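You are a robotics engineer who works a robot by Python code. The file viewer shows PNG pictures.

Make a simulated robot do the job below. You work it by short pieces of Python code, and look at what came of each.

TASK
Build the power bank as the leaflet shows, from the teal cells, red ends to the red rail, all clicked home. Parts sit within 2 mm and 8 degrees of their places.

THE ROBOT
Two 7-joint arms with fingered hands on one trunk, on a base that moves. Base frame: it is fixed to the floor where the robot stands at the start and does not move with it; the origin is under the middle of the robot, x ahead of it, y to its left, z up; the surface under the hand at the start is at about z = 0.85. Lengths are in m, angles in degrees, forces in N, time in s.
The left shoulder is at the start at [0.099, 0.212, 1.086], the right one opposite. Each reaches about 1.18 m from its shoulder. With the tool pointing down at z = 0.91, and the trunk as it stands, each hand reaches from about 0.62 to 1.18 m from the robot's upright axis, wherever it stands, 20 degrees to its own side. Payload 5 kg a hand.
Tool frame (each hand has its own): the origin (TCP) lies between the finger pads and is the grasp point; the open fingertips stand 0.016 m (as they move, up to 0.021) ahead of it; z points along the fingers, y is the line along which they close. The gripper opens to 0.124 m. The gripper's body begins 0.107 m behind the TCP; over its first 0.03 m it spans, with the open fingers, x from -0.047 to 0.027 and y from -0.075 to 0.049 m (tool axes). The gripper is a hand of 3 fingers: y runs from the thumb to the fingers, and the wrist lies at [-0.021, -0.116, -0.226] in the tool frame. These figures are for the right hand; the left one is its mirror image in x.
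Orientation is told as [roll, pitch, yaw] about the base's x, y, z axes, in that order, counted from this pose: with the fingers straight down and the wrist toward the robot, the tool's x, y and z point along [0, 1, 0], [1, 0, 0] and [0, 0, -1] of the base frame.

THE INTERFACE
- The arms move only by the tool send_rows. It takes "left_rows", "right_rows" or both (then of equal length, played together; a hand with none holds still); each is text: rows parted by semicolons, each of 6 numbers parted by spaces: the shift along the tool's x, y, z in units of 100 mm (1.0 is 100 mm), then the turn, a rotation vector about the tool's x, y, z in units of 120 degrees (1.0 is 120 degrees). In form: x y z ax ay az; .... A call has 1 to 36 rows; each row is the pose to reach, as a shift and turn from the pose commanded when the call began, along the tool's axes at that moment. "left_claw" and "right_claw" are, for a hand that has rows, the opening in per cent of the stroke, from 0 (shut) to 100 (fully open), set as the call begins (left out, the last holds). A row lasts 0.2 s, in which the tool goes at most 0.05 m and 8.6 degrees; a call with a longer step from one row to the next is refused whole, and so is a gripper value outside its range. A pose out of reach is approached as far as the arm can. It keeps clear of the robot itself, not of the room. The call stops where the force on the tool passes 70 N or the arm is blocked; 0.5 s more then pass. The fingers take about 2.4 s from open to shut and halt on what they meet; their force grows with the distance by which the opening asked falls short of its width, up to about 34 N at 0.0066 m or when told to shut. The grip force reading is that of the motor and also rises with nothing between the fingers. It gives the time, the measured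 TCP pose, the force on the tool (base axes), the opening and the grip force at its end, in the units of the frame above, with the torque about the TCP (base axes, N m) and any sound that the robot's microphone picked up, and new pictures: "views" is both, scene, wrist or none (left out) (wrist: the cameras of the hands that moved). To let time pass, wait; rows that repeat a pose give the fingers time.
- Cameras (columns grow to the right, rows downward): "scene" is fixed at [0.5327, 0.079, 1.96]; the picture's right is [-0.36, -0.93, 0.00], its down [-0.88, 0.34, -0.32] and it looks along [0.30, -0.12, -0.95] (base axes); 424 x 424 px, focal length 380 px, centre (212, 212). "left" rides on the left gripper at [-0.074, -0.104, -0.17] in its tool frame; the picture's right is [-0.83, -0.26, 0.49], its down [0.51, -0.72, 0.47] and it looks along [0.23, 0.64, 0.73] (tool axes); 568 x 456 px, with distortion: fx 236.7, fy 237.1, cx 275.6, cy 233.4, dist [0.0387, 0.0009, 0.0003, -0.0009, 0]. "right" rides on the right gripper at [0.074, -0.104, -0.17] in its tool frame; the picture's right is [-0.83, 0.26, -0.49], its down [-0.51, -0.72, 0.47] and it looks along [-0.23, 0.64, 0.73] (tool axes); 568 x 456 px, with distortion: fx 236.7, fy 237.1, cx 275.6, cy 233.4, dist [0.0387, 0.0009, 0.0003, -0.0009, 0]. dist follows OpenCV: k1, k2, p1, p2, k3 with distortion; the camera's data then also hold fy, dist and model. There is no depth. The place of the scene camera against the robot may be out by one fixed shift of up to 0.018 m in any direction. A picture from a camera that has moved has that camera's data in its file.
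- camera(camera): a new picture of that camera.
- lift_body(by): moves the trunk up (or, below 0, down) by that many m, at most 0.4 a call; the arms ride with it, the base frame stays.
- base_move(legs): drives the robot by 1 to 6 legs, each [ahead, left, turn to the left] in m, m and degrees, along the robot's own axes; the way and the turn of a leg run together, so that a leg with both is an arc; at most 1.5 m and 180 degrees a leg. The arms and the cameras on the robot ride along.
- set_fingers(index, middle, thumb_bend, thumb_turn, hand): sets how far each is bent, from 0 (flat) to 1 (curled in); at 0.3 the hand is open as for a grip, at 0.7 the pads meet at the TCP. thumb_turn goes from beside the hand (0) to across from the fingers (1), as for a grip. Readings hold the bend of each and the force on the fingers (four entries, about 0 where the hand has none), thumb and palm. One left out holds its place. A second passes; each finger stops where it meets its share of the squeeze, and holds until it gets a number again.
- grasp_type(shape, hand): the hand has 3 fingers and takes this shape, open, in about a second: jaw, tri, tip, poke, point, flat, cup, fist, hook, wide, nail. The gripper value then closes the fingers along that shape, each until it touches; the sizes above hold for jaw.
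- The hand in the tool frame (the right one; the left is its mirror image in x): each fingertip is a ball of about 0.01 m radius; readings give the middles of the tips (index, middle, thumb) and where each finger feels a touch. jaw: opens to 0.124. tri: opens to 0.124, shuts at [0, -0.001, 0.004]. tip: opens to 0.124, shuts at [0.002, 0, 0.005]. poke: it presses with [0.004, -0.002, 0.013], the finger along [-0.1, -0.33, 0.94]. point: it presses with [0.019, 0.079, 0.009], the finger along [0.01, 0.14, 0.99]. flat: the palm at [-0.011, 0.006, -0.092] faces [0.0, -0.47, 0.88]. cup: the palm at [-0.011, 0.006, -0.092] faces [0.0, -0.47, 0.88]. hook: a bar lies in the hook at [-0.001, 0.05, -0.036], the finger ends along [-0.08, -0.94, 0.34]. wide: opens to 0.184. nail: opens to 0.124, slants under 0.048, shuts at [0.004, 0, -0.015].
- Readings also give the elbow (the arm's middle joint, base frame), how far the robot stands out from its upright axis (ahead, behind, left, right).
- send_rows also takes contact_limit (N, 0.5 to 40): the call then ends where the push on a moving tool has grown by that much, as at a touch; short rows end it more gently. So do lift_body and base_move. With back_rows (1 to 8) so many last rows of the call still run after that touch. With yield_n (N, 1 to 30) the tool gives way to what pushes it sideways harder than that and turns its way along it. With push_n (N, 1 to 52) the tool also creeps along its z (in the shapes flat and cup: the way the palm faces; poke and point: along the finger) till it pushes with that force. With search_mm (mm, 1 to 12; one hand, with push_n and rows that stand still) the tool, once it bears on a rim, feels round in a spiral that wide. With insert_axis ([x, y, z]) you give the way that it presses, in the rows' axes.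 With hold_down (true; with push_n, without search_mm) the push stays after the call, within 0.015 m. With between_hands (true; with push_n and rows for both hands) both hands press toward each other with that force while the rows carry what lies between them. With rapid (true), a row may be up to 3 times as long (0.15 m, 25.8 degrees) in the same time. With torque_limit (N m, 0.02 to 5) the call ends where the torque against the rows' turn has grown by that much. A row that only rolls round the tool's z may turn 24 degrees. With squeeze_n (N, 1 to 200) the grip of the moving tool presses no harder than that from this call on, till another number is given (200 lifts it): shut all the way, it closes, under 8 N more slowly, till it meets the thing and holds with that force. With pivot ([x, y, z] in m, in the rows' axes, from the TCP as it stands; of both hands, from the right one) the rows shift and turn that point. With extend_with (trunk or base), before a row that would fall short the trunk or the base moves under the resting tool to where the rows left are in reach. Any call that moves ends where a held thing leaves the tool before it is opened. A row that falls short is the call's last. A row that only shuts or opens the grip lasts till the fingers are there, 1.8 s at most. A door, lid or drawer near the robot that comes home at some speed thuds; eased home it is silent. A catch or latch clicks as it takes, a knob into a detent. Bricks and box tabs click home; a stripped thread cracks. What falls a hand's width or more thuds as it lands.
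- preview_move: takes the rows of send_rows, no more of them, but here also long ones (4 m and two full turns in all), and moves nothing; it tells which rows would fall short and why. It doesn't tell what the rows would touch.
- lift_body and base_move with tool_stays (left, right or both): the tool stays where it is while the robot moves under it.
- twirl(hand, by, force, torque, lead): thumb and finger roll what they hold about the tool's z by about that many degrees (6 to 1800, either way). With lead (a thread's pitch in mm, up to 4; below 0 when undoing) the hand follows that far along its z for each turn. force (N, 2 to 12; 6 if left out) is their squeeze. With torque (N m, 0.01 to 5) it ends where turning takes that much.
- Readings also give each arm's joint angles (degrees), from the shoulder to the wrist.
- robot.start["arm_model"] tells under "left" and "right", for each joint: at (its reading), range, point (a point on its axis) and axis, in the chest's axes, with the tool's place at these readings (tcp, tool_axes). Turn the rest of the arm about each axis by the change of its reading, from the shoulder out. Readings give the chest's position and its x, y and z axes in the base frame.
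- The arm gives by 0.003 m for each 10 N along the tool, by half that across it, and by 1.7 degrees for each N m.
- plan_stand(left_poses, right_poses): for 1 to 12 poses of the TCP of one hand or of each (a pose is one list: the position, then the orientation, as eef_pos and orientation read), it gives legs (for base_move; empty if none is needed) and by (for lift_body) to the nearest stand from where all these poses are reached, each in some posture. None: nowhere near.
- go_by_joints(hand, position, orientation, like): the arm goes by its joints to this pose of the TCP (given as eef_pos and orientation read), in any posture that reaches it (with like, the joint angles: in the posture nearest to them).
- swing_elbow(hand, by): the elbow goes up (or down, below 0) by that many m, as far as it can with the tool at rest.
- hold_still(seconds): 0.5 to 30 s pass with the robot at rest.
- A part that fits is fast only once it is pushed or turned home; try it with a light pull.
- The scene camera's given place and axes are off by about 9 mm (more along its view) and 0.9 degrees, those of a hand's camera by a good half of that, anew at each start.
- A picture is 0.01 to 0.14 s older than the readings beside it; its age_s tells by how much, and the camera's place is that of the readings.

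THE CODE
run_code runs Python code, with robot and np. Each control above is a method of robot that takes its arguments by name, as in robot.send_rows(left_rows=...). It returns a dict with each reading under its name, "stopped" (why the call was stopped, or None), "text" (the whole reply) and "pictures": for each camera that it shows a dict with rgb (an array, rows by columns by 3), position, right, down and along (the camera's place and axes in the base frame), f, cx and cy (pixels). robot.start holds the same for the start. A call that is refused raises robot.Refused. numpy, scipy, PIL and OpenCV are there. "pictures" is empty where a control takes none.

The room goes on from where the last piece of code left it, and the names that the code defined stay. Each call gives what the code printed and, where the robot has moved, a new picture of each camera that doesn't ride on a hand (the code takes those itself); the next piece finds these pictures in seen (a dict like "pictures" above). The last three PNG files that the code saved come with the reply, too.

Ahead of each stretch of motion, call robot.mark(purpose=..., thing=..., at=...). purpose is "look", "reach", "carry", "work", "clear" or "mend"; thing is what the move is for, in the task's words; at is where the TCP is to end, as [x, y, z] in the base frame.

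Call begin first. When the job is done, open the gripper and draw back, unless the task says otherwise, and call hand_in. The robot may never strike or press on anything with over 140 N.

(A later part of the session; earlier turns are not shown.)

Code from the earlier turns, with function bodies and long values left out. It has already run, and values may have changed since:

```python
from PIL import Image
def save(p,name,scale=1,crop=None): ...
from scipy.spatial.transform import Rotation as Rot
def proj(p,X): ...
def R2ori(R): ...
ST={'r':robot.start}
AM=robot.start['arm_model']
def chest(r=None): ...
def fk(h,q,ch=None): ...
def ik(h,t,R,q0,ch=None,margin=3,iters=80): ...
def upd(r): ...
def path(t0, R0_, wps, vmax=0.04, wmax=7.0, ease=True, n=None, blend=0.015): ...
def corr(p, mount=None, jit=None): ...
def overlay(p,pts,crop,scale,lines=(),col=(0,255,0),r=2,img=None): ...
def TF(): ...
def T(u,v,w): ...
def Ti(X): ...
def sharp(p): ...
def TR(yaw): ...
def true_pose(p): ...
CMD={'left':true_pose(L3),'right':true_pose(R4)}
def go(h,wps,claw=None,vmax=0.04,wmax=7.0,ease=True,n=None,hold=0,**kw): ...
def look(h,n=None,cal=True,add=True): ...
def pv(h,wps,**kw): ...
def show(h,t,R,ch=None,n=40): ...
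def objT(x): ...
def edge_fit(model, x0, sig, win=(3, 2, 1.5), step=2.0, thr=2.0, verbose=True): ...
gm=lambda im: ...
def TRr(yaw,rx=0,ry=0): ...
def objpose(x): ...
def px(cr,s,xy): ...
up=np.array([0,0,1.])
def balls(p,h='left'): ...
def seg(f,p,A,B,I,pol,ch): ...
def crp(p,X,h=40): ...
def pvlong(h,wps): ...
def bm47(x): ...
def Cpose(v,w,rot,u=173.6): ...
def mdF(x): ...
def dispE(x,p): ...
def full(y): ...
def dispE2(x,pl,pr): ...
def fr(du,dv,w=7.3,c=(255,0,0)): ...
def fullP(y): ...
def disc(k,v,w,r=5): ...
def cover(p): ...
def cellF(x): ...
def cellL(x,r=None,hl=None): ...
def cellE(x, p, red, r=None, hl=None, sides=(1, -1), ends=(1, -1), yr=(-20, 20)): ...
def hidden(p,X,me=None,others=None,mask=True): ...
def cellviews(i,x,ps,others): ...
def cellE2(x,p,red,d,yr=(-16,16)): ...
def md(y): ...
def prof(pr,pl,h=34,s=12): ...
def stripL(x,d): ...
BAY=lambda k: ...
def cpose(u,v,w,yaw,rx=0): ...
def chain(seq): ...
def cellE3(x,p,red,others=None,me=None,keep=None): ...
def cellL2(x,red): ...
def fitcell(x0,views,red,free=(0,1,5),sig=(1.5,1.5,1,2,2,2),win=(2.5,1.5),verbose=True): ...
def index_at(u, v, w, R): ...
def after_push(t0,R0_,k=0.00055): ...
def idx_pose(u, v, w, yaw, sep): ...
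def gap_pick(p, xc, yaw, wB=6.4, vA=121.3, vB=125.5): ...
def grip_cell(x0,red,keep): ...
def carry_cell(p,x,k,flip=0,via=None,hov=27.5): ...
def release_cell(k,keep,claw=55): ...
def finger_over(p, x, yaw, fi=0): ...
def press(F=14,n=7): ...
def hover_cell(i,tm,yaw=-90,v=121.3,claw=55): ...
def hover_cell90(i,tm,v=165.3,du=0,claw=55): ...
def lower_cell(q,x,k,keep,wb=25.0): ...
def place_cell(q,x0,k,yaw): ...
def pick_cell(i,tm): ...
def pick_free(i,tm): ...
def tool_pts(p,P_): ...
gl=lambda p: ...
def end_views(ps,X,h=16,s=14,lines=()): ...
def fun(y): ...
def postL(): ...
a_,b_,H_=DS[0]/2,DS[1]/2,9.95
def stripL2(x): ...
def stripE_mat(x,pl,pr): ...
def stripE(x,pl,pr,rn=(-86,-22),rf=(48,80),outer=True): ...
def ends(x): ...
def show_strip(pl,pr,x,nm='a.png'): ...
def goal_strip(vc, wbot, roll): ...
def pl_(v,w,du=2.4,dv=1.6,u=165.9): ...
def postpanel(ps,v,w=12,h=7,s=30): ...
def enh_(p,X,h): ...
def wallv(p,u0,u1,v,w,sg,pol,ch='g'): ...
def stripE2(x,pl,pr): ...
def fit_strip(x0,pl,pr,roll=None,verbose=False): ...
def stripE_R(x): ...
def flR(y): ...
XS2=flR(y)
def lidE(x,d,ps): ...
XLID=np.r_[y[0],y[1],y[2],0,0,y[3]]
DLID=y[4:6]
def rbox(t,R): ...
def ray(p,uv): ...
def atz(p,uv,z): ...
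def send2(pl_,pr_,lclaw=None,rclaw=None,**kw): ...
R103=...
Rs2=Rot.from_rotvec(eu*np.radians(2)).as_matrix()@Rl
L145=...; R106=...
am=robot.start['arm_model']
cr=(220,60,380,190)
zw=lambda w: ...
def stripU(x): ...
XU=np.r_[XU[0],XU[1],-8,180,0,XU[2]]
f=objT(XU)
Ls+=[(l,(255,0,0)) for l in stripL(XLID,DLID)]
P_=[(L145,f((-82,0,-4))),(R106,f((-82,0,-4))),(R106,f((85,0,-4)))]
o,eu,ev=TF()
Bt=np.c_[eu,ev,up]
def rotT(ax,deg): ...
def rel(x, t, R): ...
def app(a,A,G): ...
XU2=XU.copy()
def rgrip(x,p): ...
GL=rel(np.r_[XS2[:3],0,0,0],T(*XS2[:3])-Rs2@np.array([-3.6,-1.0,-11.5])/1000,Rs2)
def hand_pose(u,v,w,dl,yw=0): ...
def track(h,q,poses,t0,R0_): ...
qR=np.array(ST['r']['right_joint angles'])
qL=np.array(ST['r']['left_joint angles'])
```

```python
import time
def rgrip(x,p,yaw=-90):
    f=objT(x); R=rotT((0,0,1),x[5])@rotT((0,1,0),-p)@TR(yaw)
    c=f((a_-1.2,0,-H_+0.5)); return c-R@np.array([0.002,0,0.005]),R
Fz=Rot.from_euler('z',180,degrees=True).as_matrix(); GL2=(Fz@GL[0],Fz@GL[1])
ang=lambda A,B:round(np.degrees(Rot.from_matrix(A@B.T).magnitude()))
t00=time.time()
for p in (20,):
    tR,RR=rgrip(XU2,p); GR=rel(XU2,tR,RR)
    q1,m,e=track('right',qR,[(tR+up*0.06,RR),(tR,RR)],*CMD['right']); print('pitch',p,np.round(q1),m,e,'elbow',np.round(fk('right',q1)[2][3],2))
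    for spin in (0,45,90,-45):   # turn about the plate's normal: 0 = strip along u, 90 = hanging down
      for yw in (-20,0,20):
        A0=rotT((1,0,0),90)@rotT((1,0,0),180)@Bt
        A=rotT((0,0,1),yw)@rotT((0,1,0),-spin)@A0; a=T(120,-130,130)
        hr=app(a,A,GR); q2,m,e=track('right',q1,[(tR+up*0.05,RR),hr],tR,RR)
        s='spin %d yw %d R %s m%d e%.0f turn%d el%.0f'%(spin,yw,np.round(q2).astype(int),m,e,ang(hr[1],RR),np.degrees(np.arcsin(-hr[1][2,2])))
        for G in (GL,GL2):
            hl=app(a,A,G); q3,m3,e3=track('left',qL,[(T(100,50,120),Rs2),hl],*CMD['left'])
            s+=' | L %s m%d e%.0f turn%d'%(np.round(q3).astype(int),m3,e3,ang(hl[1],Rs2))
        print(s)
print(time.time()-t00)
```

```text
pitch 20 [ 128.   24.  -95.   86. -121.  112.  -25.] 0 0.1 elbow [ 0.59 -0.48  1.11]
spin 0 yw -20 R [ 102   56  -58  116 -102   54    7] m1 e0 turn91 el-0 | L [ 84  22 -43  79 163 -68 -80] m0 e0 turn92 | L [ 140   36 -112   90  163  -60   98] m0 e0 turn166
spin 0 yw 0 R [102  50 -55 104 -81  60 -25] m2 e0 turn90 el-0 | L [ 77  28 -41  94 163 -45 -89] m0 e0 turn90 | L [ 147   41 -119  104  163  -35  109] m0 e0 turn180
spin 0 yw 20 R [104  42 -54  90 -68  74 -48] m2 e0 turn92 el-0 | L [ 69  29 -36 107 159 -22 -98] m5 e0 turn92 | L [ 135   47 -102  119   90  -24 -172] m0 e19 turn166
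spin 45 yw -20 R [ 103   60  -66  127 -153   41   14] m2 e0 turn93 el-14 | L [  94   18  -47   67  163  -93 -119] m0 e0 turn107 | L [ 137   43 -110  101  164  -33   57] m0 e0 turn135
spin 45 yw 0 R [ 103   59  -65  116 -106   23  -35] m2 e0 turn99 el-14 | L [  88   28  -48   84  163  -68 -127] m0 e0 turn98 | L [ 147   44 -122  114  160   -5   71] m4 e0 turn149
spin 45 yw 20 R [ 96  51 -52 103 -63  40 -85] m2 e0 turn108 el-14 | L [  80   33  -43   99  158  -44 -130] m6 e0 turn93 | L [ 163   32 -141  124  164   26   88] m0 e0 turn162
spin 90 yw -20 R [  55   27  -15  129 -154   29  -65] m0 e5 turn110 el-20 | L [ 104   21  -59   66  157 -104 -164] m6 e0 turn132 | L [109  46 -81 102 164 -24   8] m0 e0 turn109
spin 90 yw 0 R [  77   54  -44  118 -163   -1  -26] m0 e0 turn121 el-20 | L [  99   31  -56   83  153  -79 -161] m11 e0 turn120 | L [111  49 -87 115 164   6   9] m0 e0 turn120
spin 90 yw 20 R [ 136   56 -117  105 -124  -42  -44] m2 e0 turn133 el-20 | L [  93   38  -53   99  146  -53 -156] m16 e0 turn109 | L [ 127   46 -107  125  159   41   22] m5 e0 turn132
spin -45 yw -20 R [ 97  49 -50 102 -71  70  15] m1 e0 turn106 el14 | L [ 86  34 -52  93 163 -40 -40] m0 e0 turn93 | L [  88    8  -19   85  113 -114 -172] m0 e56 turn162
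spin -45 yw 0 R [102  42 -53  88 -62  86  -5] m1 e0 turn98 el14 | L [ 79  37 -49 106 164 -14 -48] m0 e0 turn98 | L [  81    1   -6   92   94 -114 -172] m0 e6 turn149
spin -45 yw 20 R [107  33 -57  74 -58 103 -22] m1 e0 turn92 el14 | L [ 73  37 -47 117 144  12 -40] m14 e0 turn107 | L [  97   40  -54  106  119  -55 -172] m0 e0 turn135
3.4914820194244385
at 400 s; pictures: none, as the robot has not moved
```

```python
CH=chest()
def ik2(h,t,R,q,n=4):
    rg=np.array(AM[h]['range'])
    for k in range(n):
        tt,RR_,pts,axs=fk(h,q,CH); J=np.r_[np.cross(axs,tt-pts).T,0.3*axs.T]; N=np.linalg.svd(J)[2][-1]
        g=np.exp(-(q-rg[:,0])/12)-np.exp(-(rg[:,1]-q)/12)
        q=q+N*np.clip(20*(N@g),-2,2)
        q,e=ik(h,t,R,q,CH,margin=0.5,iters=12)
    return q,e
def track(h,q,poses,t0,R0_):
    ps=path(t0,R0_,poses,0.05,10,False,None); rg=np.array(AM[h]['range']); mm=99; em=0; dq=0
    for t,R in ps:
        q0=q; q,e=ik(h,t,R,q,CH,margin=0.5,iters=20); q,e=ik2(h,t,R,q,2); mm=min(mm,np.minimum(q-rg[:,0],rg[:,1]-q).min()); em=max(em,e); dq=max(dq,np.abs(q-q0).max())
    return q,round(mm),round(em*1000,1),round(dq)
XU2=XU.copy(); XU2[0]+=32; XU2[1]-=1.1
t00=time.time(); p=32
tR,RR=rgrip(XU2,p); GR=rel(XU2,tR,RR)
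q1,m,e,dq=track('right',qR,[(tR+up*0.06,RR),(tR,RR)],*CMD['right']); print('pitch',p,np.round(q1),m,e,dq,'elbow',np.round(fk('right',q1)[2][3],2))
def hpose(spin,yw,dl,c=(120,-130,150)): return T(*c),rotT((0,0,1),yw)@rotT((1,0,0),dl)@rotT((0,1,0),-spin)@rotT((1,0,0),270)@Bt
for spin in (-30,-60,-90):
  for yw in (-30,0,30):
    for dl in (15,35):
        a,A=hpose(spin,yw,dl)
        hr=app(a,A,GR); q2,m,e,dq=track('right',q1,[(tR+up*0.05,RR),hr],tR,RR)
        s='spin %d yw %d dl %d R %s m%d e%.0f dq%d turn%d el%.0f wrist w%.0f'%(spin,yw,dl,np.round(q2).astype(int),m,e,dq,ang(hr[1],RR),np.degrees(np.arcsin(-hr[1][2,2])),Ti(fk('right',q2)[2][5])[2])
        hl=app(a,A,GL); q3,m3,e3,dq=track('left',qL,[(T(100,50,120),Rs2),hl],*CMD['left'])
        s+=' | L %s m%d e%.0f dq%d turn%d wrist w%.0f'%(np.round(q3).astype(int),m3,e3,dq,ang(hl[1],Rs2),Ti(fk('left',q3)[2][5])[2])
        print(s)
print(time.time()-t00)
```

```text
pitch 32 [ 127.   26.  -97.   94. -129.  110.  -15.] 2 0.2 14 elbow [ 0.58 -0.49  1.1 ]
spin -30 yw -30 dl 15 R [109  59 -70 118 -97  41  43] m5 e0 dq8 turn116 el2 wrist w223 | L [ 95  29 -53  83 154 -60 -45] m10 e0 dq7 turn75 wrist w122
spin -30 yw -30 dl 35 R [  98   59  -66  118 -100   18   38] m5 e0 dq9 turn132 el-16 wrist w143 | L [108  33 -64  85 145 -60 -41] m19 e0 dq6 turn55 wrist w205
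spin -30 yw 0 dl 15 R [108  51 -67  99 -59  58  -8] m5 e0 dq7 turn108 el2 wrist w223 | L [ 88  40 -53 106 141 -21 -37] m23 e0 dq8 turn80 wrist w122
spin -30 yw 0 dl 35 R [ 96  49 -58  98 -44  49 -23] m5 e0 dq7 turn127 el-16 wrist w144 | L [114  47 -77 107 126 -20 -15] m32 e0 dq10 turn62 wrist w205
spin -30 yw 30 dl 15 R [115  39 -73  79 -44  84 -36] m5 e0 dq8 turn105 el2 wrist w223 | L [ 72  32 -38 123  16 -26  68] m21 e0 dq36 turn93 wrist w122
spin -30 yw 30 dl 35 R [107  38 -68  77 -30  82 -41] m5 e0 dq8 turn125 el-16 wrist w144 | L [105  46 -69 124  24 -37  84] m20 e0 dq28 turn80 wrist w206
spin -60 yw -30 dl 15 R [107  56 -69 108 -60  47  29] m5 e0 dq8 turn128 el13 wrist w201 | L [101  37 -62  91 148 -46 -12] m16 e0 dq6 turn80 wrist w149
spin -60 yw -30 dl 35 R [ 93  54 -59 107 -45  35   4] m5 e0 dq7 turn141 el-6 wrist w125 | L [116  40 -75  93 137 -47  -7] m27 e0 dq6 turn62 wrist w229
spin -60 yw 0 dl 15 R [114  46 -75  88 -39  75  -2] m5 e0 dq8 turn116 el13 wrist w201 | L [115  49 -86 113 128   1  14] m31 e0 dq13 turn93 wrist w149
spin -60 yw 0 dl 35 R [104  45 -69  87 -27  71 -16] m5 e0 dq8 turn132 el-6 wrist w125 | L [133  48 -99 113  76 -14  69] m31 e0 dq34 turn80 wrist w229
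spin -60 yw 30 dl 15 R [125  32 -92  67 -29 102 -26] m5 e0 dq10 turn108 el13 wrist w201 | L [ 82  37 -51 127   5 -47 113] m17 e0 dq36 turn112 wrist w149
spin -60 yw 30 dl 35 R [119  31 -90  65 -15 103 -32] m5 e0 dq9 turn127 el-6 wrist w125 | L [114  44 -76 127  25 -57 116] m17 e0 dq23 turn102 wrist w228
spin -90 yw -30 dl 15 R [107  54 -74 100 -29  55  24] m5 e0 dq8 turn143 el17 wrist w152 | L [113  42 -76  96 139 -41  25] m25 e0 dq8 turn93 wrist w192
spin -90 yw -30 dl 35 R [ 96  50 -66  98 -18  54   0] m5 e0 dq8 turn153 el-3 wrist w83 | L [127  42 -87  99 125 -43  34] m32 e0 dq10 turn80 wrist w265
spin -90 yw 0 dl 15 R [119  41 -88  79 -18  89   7] m4 e0 dq10 turn128 el17 wrist w152 | L [ 159   38 -136  117  123   17   70] m11 e0 dq27 turn112 wrist w192
spin -90 yw 0 dl 35 R [113  39 -86  77  -6  89  -9] m5 e0 dq9 turn141 el-3 wrist w83 | L [133  47 -94 116  70 -34 103] m28 e0 dq21 turn102 wrist w265
spin -90 yw 30 dl 15 R [ 140   21 -131   63    0  114  -25] m0 e16 dq22 turn116 el17 wrist w156 | L [ 98  41 -64 129  17 -63 146] m15 e0 dq29 turn133 wrist w192
spin -90 yw 30 dl 35 R [ 129   27 -114   65    4  114  -23] m0 e37 dq22 turn132 el-3 wrist w93 | L [122  40 -80 126  39 -71 142] m18 e0 dq19 turn127 wrist w265
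6.515978813171387
at 400 s; pictures: none, as the robot has not moved
```

```python
def atv(p,uv,v):
    c,d=ray(p,uv); a=Ti(c); b=Ti(c+d)-a; return a+b*(v-a[1])/b[1]
print(atv(R103,px(cr,8,(622,0)),-136.0), atv(R103,(332,0),-136.0))
def box(h,t,R):
    sx=1 if h=='right' else -1
    P=[(x*sx,y,z) for x in (-37,31) for y in (-60,65) for z in (-10,-100)]+[(x*sx,y,z) for x in (-47,27) for y in (-75,49) for z in (-107,-137)]+[(74*sx,-104,-170),(-21*sx,-116,-226)]
    return Ti(t+np.array(P)@R.T/1000)
a,A=hpose(-45,-20,30,(120,-120,150)); HA=(a,A)
hr=app(a,A,GR); hl=app(a,A,GL)
for h,(t,R) in (('right',hr),('left',hl),('right',(tR,RR))):
    B=box(h,t,R); print(h,'TCP',np.round(Ti(t)),'box',np.round(B[:-2].min(0)),np.round(B[:-2].max(0)),'cam',np.round(B[-2]),'wrist',np.round(B[-1]))
r_=pvlong('right',[(tR+up*0.06-eu*0.03,RR),(tR,RR),(tR+up*0.05,RR),hr])
r_=pvlong('left',[(T(100,50,120),Rs2),hl])
```

```text
[ 324.9903 -136.       30.8456] [ 362.0968 -136.      100.474 ]
right TCP [ 183. -123.   92.] box [  41. -276.   18.] [224. -80. 164.] cam [ 163. -334.   81.] wrist [  84. -349.  157.]
left TCP [ 119. -129.  142.] box [  65. -168.   93.] [231.  29. 261.] cam [ 65.  56. 233.] wrist [149. 119. 195.]
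right TCP [ 265. -190.    5.] box [ 151. -256.   -6.] [ 288. -112.  135.] cam [242. -85. 188.] wrist [132. -70. 185.]
15 right hand would fall short: row 6, 7, 8, 9, 10, 11 (row 6: the arm would meet the other arm; short by 0.03 m and 15.0 degrees; another posture of the arm reaches the last pose; with extend_with the robot looks for a place from which the rows are in reach)
right fingertips at the last pose, as now bent (base frame): [[0.87, -0.159, 0.91], [0.859, -0.147, 0.929], [0.926, -0.251, 1.004]]
7 every row is in reach
left fingertips at the last pose, as now bent (base frame): [[0.833, -0.193, 1.025], [0.87, -0.151, 1.038], [0.83, -0.179, 1.016]]
at 400 s; pictures: scene
```

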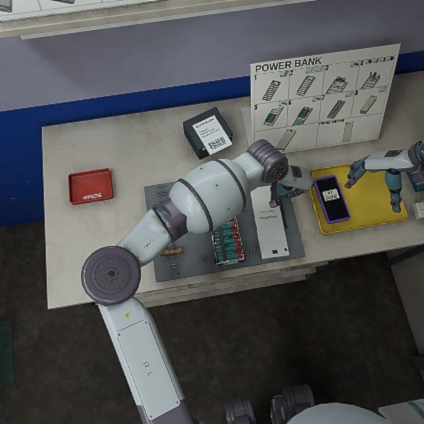

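```python
Rp=TRr(-89,2,-10)
wps=[(T(215,-190,12),Rp,0.025),(T(225,-189.0,5),Rp,0.01)]
if pv('left',wps+[(T(225,-189,-7),Rp),(T(270.5,-190.3,-7),Rp)]):
    robot.mark(purpose='mend',thing='right strip',at=[float(a) for a in T(270.5,-190.3,-7)])
    r=go('left',wps,hold=1)
    L146=look('left'); R107=look('right'); print(np.round(Ti(balls(L146)),1))
    f=objT(XU); Ls=stripL2(XU)
    save(gm(sharp(R107)),'a.png',7,crop=(170,80,330,200)); save(gm(sharp(L146)),'b.png',4,crop=(200,200,480,400))
```

```text
7 every row is in reach
t 401.1 stop: None | left T [ 223.2 -190.3    4.5] z 0.8721 [9.9, 1.9, -99.5] F [0.1, 0.0, 0.1] open 0.0 g 5.3 [0.1, 0.0, 0.1, 0.0, 0.0, 0.0]
pic 298 left 29 0 med 0.13 jit [1.1  0.28 0.73] [ 0.02  0.09 -0.09] sd [0.05 0.05 0.15] | T [ 224.68 -189.12    4.89] [  9.86   1.96 -99.59] | true-cmd [-0.32 -0.12 -0.11] [ 0.16  0.15 -0.15]
pic 299 right 55 0 med 0.16 jit [-0.52 -0.35 -1.13] [0.1  0.02 0.05] sd [0.2  0.23 0.4 ] | T [  82.24 -417.64   98.58] [14.04 20.14 25.21] | true-cmd [ 1.53 -0.97 -0.79] [ 0.27 -0.01  0.12]
[[ 216.  -197.1   17.6]
 [ 227.  -190.1   73.9]
 [ 219.2 -180.    21.8]]
at 401 s; pictures: scene, a.png, b.png
```

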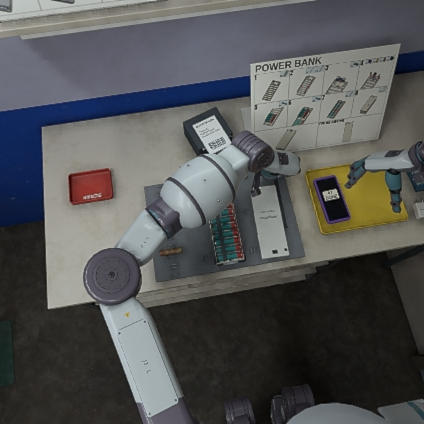

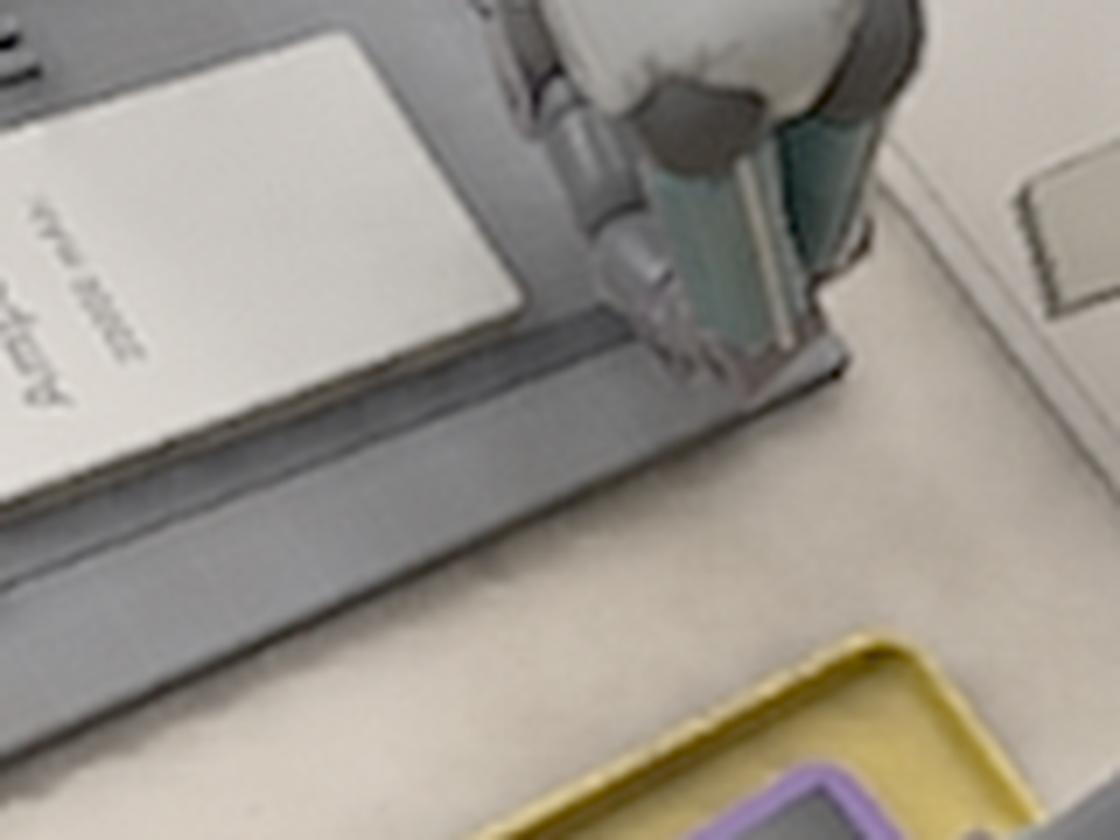

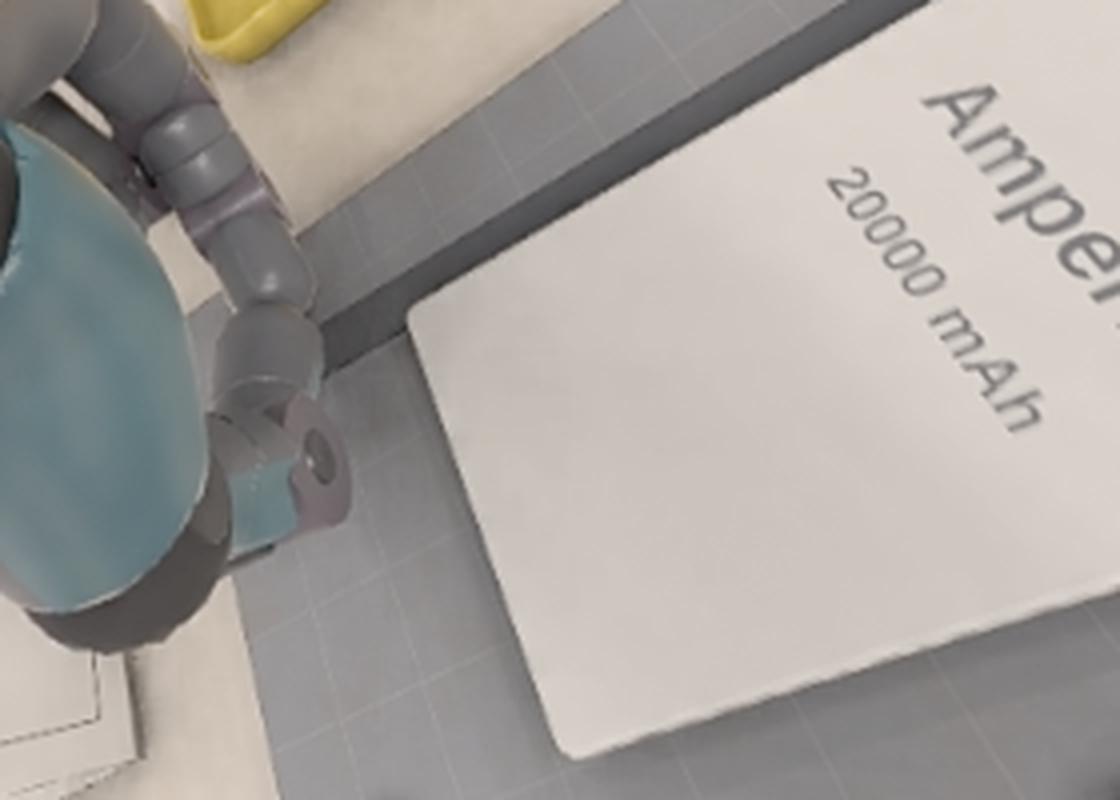

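```python
wps=[(T(225.5,-189.3,-6.8),Rp,0.005),(T(230,-189.5,-6.8),Rp,0.005),(T(270,-190.8,-6.8),Rp,0.005)]
r=go('left',wps,contact_limit=4)
L147=look('left'); R108=look('right'); print(np.round(Ti(balls(L147)),1))
f=objT(XU2); Ls=stripL2(XU2)+[f(np.array([[s*(a_-2.4),-b_,-1],[s*(a_-2.4),-b_,-H_],[s*(a_-2.4),b_,-H_],[s*(a_-2.4),b_,-1]])) for s in (-1,1)]
P_=[(L147,f((-82,0,-4))),(R108,f((-82,0,-4))),(L147,f((50,0,-4)))]
Image.fromarray(np.vstack([np.hstack([overlay(corr(p),[],crp(p,X,18),15,L_,img=gm(sharp(p))) for p,X in P_]) for L_ in (Ls,[])])).save('a.png')
```

```text
t 404.1 stop: None | left T [ 269.4 -190.9   -8.4] z 0.8592 [9.9, 1.9, -99.5] F [0.7, -0.1, -0.4] open 0.0 g 5.2 [0.1, 0.1, 0.1, 0.1, 0.0, 0.1]
pic 300 left 31 0 med 0.14 jit [0.78 0.75 0.94] [-0.13  0.21 -0.07] sd [0.05 0.05 0.17] | T [ 270.34 -190.87   -7.43] [  9.74   1.73 -99.58] | true-cmd [ 0.34 -0.07 -0.63] [-0.04  0.3  -0.13]
pic 301 right 61 0 med 0.12 jit [-1.01  0.25 -0.01] [-0.14 -0.12  0.01] sd [0.2  0.19 0.33] | T [  81.73 -417.07   99.65] [13.74 20.11 25.07] | true-cmd [ 1.01 -0.4   0.28] [ 0.03 -0.15  0.09]
[[ 261.7 -198.8    5.3]
 [ 272.8 -191.6   61.6]
 [ 264.9 -181.6    9.4]]
at 404 s; pictures: scene, a.png
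```

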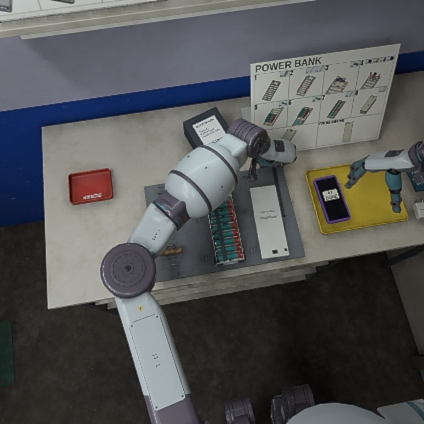

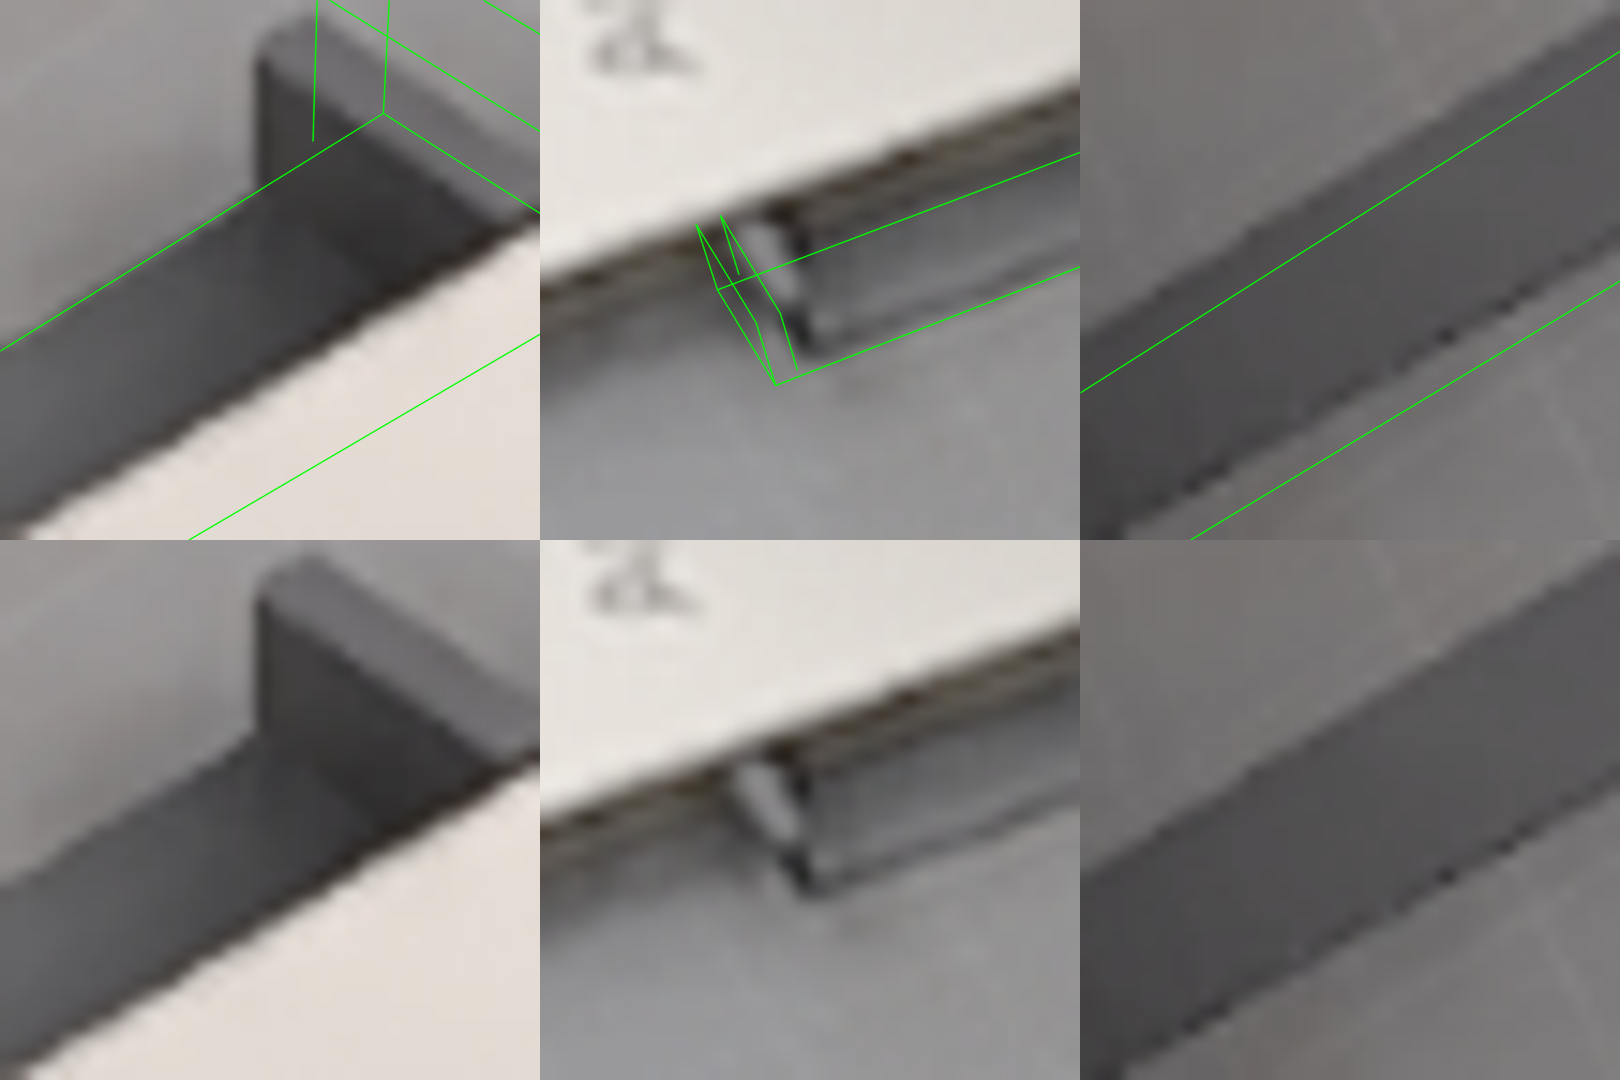

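```python
def stripU(x):
    f=objT(x); p=L147
    return [seg(f,p,(-84,b_,-1),(60,b_,-1),(0,-1,0),-1,'g'),seg(f,p,(30,-b_,0),(62,-b_,0),(0,1,0),-1,'g'),seg(f,p,(-a_+2.4,-b_+3,-H_),(-a_+2.4,b_-1,-H_),(1,0,0),-1,'g'),
            seg(f,p,(-a_,-b_+1,-H_),(-a_,b_-1,-H_),(1,0,0),-1,'g'),seg(f,p,(-a_+2.4,b_,-2),(-a_+2.4,b_,-H_+1),(0,-1,0),-1,'g')]
y=edge_fit(lambda y:stripU(np.r_[y[0],y[1],-8,180,0,y[2]]),[184.3,-188.7,-2.8],[2,2,1],win=(3,2,1.5),thr=3)
XU2=np.r_[y[0],y[1],-8,180,0,y[2]]; print(ends(XU2))
tw=T(165,90,165)
wps=[(T(266,-190.8,-2),Rp,0.006),(T(258,-188,25),Rp,0.02),(T(215,-90,90),Rs2),(tw,hl[1])]
if pv('left',wps,wmax=8):
    robot.mark(purpose='mend',thing='right strip',at=[float(a) for a in tw])
    r=go('left',wps,claw=24,wmax=8)
    r=upd(robot.grasp_type(shape='tip',hand='right')); print(r['right_fingertips'],r['right_opening'],r['left_opening'],r['left_fingertips'])
    L148=look('left'); R109=look('right'); save(L148,'a.png',2); save(R109,'b.png',2)
```

```text
x [ 183.83 -188.58   -3.12] 
sd [0.04 0.05 0.05]
300:109/-0.26 300:19/-0.13 300:7/-0.34 300:8/0.59 300:4/0.16
[[  95.26 -183.75    1.95]
 [ 272.4  -193.41    1.95]]
15 every row is in reach
t 407.6 stop: None | left T [164.9  89.6 164.6] z 1.0322 [-49.6, -30.2, -58.9] F [0.1, 0.1, -0.4] open 0.0303 g 0.1 [0.0, 0.0, 0.0, 0.0, 0.1, 0.1]
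[[0.0007, 0.0713, 0.0033], [-0.0131, -0.0038, -0.0531], [0.0004, -0.0727, 0.0011]] 0.1158 0.0303 [[-0.0032, 0.0241, -0.0144], [0.0119, -0.0046, -0.0575], [-0.0025, -0.0263, -0.016]]
pic 302 left 41 0 med 0.12 jit [-0.02  0.86 -0.45] [-0.08 -0.03  0.13] sd [0.23 0.22 0.31] | T [164.82  90.31 163.45] [-49.64 -30.21 -58.74] | true-cmd [-0.18  0.31 -1.55] [ 0.22 -0.01  0.25]
pic 303 right 93 0 med 0.11 jit [-0.93  0.02 -0.17] [-0.12 -0.08  0.03] sd [0.18 0.14 0.29] | T [  81.79 -417.18   99.59] [13.79 20.14 25.1 ] | true-cmd [ 1.07 -0.52  0.22] [ 0.06 -0.11  0.1 ]
at 416 s; pictures: scene, a.png, b.png
```

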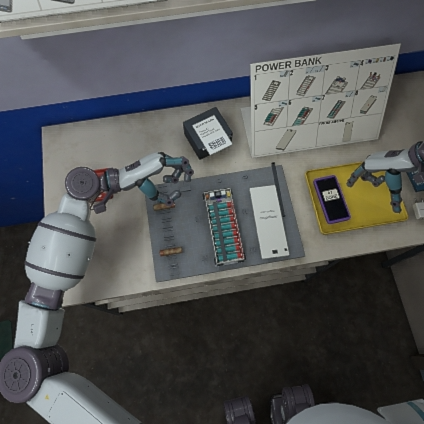

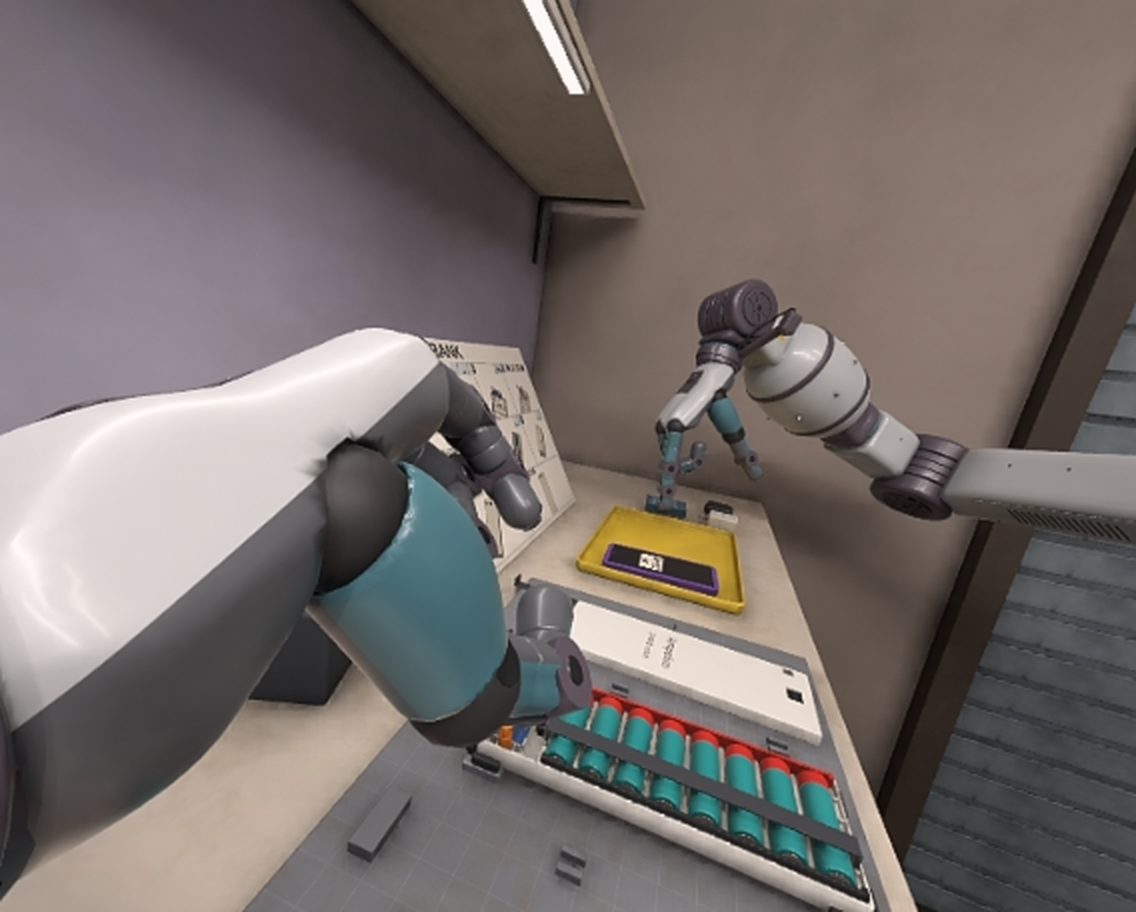

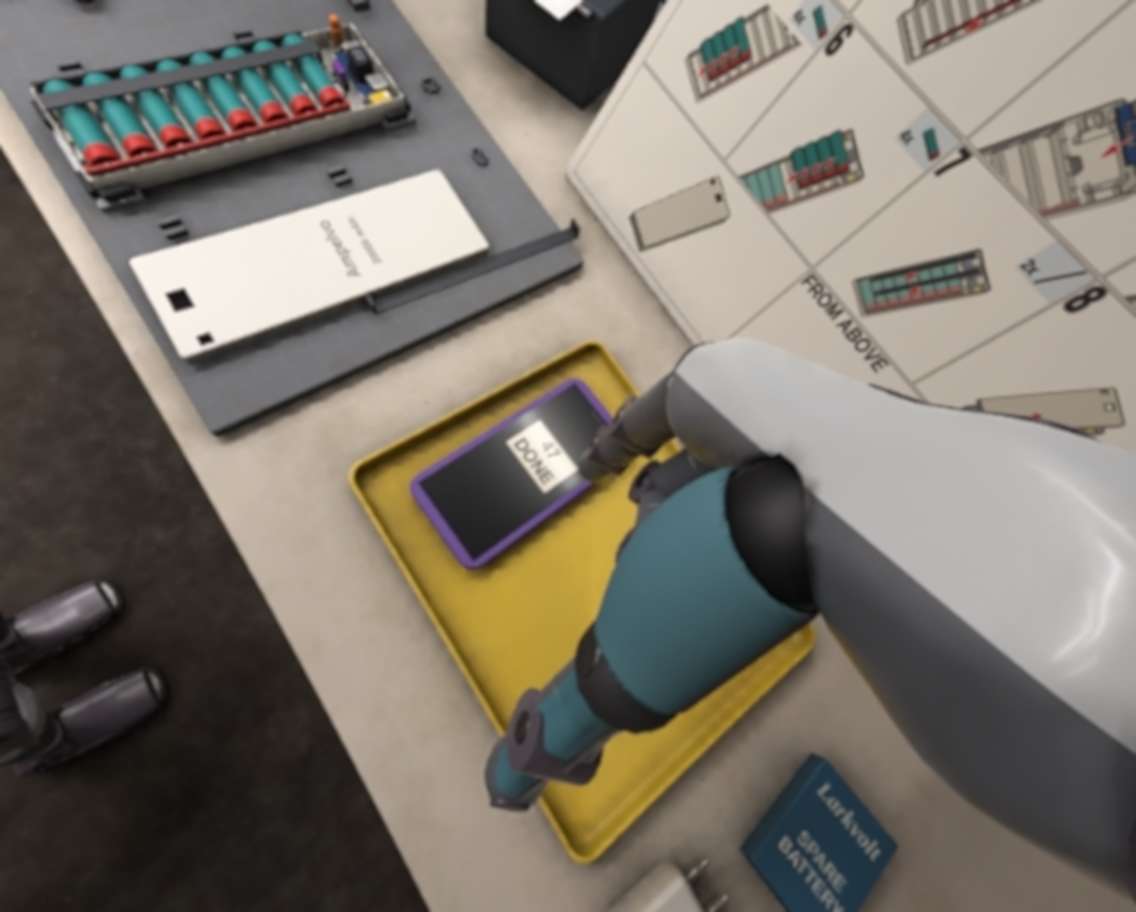

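```python
tR,RR=rgrip(XU2,30); GR=rel(XU2,tR,RR)
wps=[(T(215,-215,75),RR),(tR+up*0.025-eu*0.004,RR,0.02)]
ps=path(*CMD['right'],wps,0.04,8,True,None)
cl=[]
for t,R in ps:
    B=box('right',t,R); cl.append((round(((303+0.53*(B[:,2]+11))-B[:,0]).min()),round(B[:,2].min()),round(B[:,1].max())))
print(cl)
hr=app(*HA,GR); hl=app(*HA,GL)
r_=pvlong('right',wps+[(tR,RR),(tR+up*0.05,RR),hr])
if pv('right',wps,wmax=8):
    robot.mark(purpose='mend',thing='right strip',at=[float(a) for a in tR])
    r=go('right',wps,claw=22,wmax=8,hold=1)
    print(r['right_fingertips'],r['right_joint angles'])
    L149=look('left'); R110=look('right'); save(L149,'a.png',2); save(R110,'b.png',2)
```

```text
[(193, 78, -352), (186, 79, -346), (180, 80, -342), (175, 81, -338), (171, 81, -330), (167, 82, -311), (158, 82, -292), (150, 82, -273), (143, 81, -254), (138, 81, -235), (134, 80, -217), (131, 78, -199), (128, 77, -182), (127, 75, -165), (127, 72, -150), (127, 70, -135), (127, 67, -115), (118, 63, -91), (98, 51, -85), (78, 38, -79), (58, 26, -73), (48, 20, -70)]
18 every row is in reach
right fingertips at the last pose, as now bent (base frame): [[0.865, -0.156, 0.916], [0.846, -0.238, 0.966], [0.926, -0.251, 1.004]]
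22 every row is in reach
t 423.7 stop: None | right T [ 264.2 -192.8   30.1] z 0.8977 [29.9, 0.2, -103.5] F [0.6, -0.5, 0.2] open 0.0265 g 0.0 [0.0, 0.1, 0.1, 0.0, 0.1, 0.0]
[[0.0018, 0.0235, 0.0048], [-0.0131, -0.004, -0.0558], [-0.0001, -0.0251, 0.0038]] [138.6, 23.9, -109.4, 92.3, -115.9, 103.0, -11.2]
pic 304 left 45 0 med 0.11 jit [0.43 0.97 0.17] [-0.13 -0.01  0.1 ] sd [0.22 0.22 0.3 ] | T [164.86  90.23 163.07] [-49.72 -30.18 -58.74] | true-cmd [-0.14  0.23 -1.93] [0.21 0.06 0.21]
pic 305 right 10 0 med 0.06 jit [ 2.    1.27 -0.78] [ 0.   -0.05 -0.09] sd [0.16 0.12 0.58] | T [ 265.63 -191.27   29.41] [  29.94    0.18 -103.6 ] | true-cmd [ 1.46  1.91 -0.37] [ 0.19  0.02 -0.05]
at 424 s; pictures: scene, a.png, b.png
```

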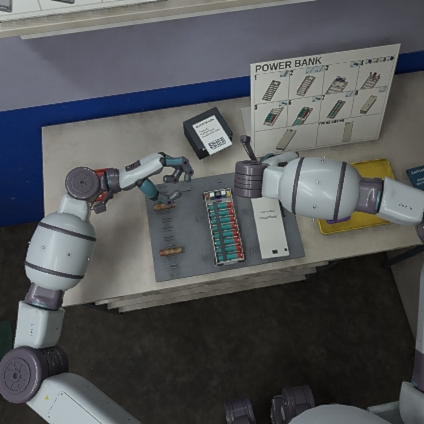

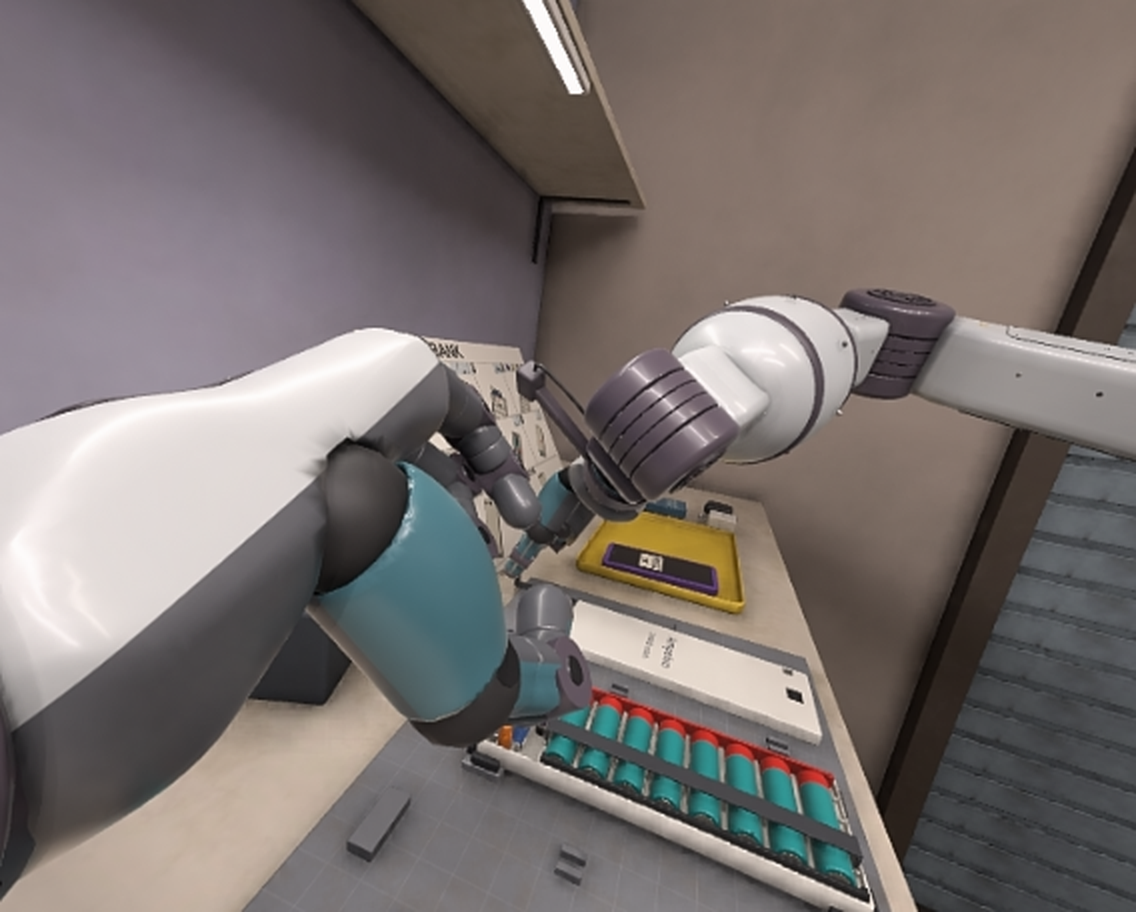

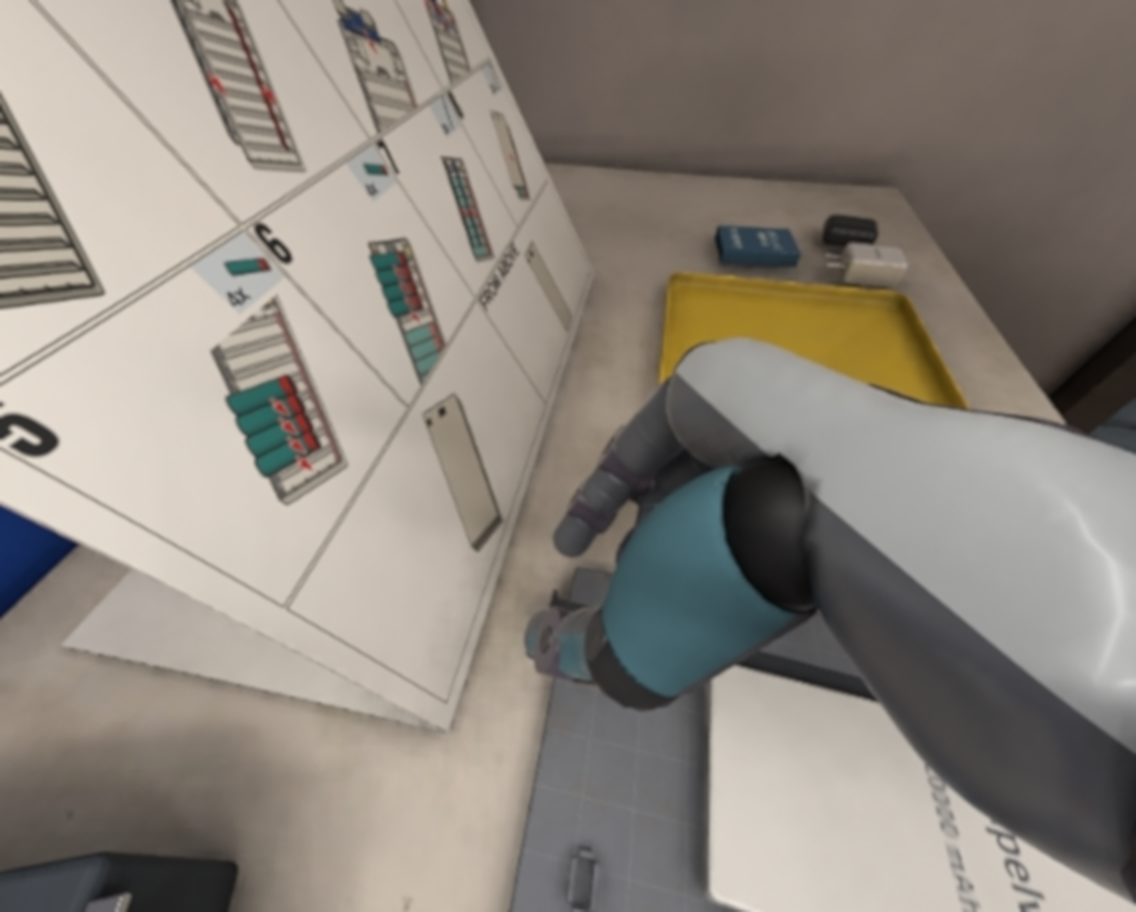

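```python
def circ(p,c,r):
    d=c-corr(p)['position']; d/=np.linalg.norm(d); a=np.cross(d,[0,0,1.]); a/=np.linalg.norm(a); b=np.cross(d,a); th=np.linspace(0,2*np.pi,25)
    return c+r*(np.outer(np.cos(th),a)+np.outer(np.sin(th),b))
def rballs(p): t,R=true_pose(p); return t+np.array(p['tips'])@R.T
def legsL(x): f=objT(x); return stripL2(x)+[f(np.array([[s*(a_-2.4),-b_,-1],[s*(a_-2.4),-b_,-H_],[s*(a_-2.4),b_,-H_],[s*(a_-2.4),b_,-1]])) for s in (-1,1)]
def showR(pr,pl,x,nm='a.png'):
    B=rballs(pr); X=objT(x)((a_-1.2,0,-H_)); X=(X+B[[0,2]].mean(0))/2
    ims=[]
    for on in (1,0):
        row=[]
        for p,h in ((pr,40),(pl,20)):
            Ls=legsL(x)+[(circ(p,B[i],0.0085),(255,0,0)) for i in (0,2)] if on else []
            row.append(overlay(corr(p),B[[0,2]] if on else [],crp(p,X,h),320//h,Ls,img=gm(sharp(p))))
        ims.append(np.hstack(row))
    Image.fromarray(np.vstack(ims)).save(nm); print(np.round(Ti(B),1))
showR(R110,L149,XU2)
```

```text
[[ 268.3 -214.9   26.1]
 [ 226.7 -185.2   71.2]
 [ 268.8 -166.3   26.1]]
at 424 s; pictures: a.png
```

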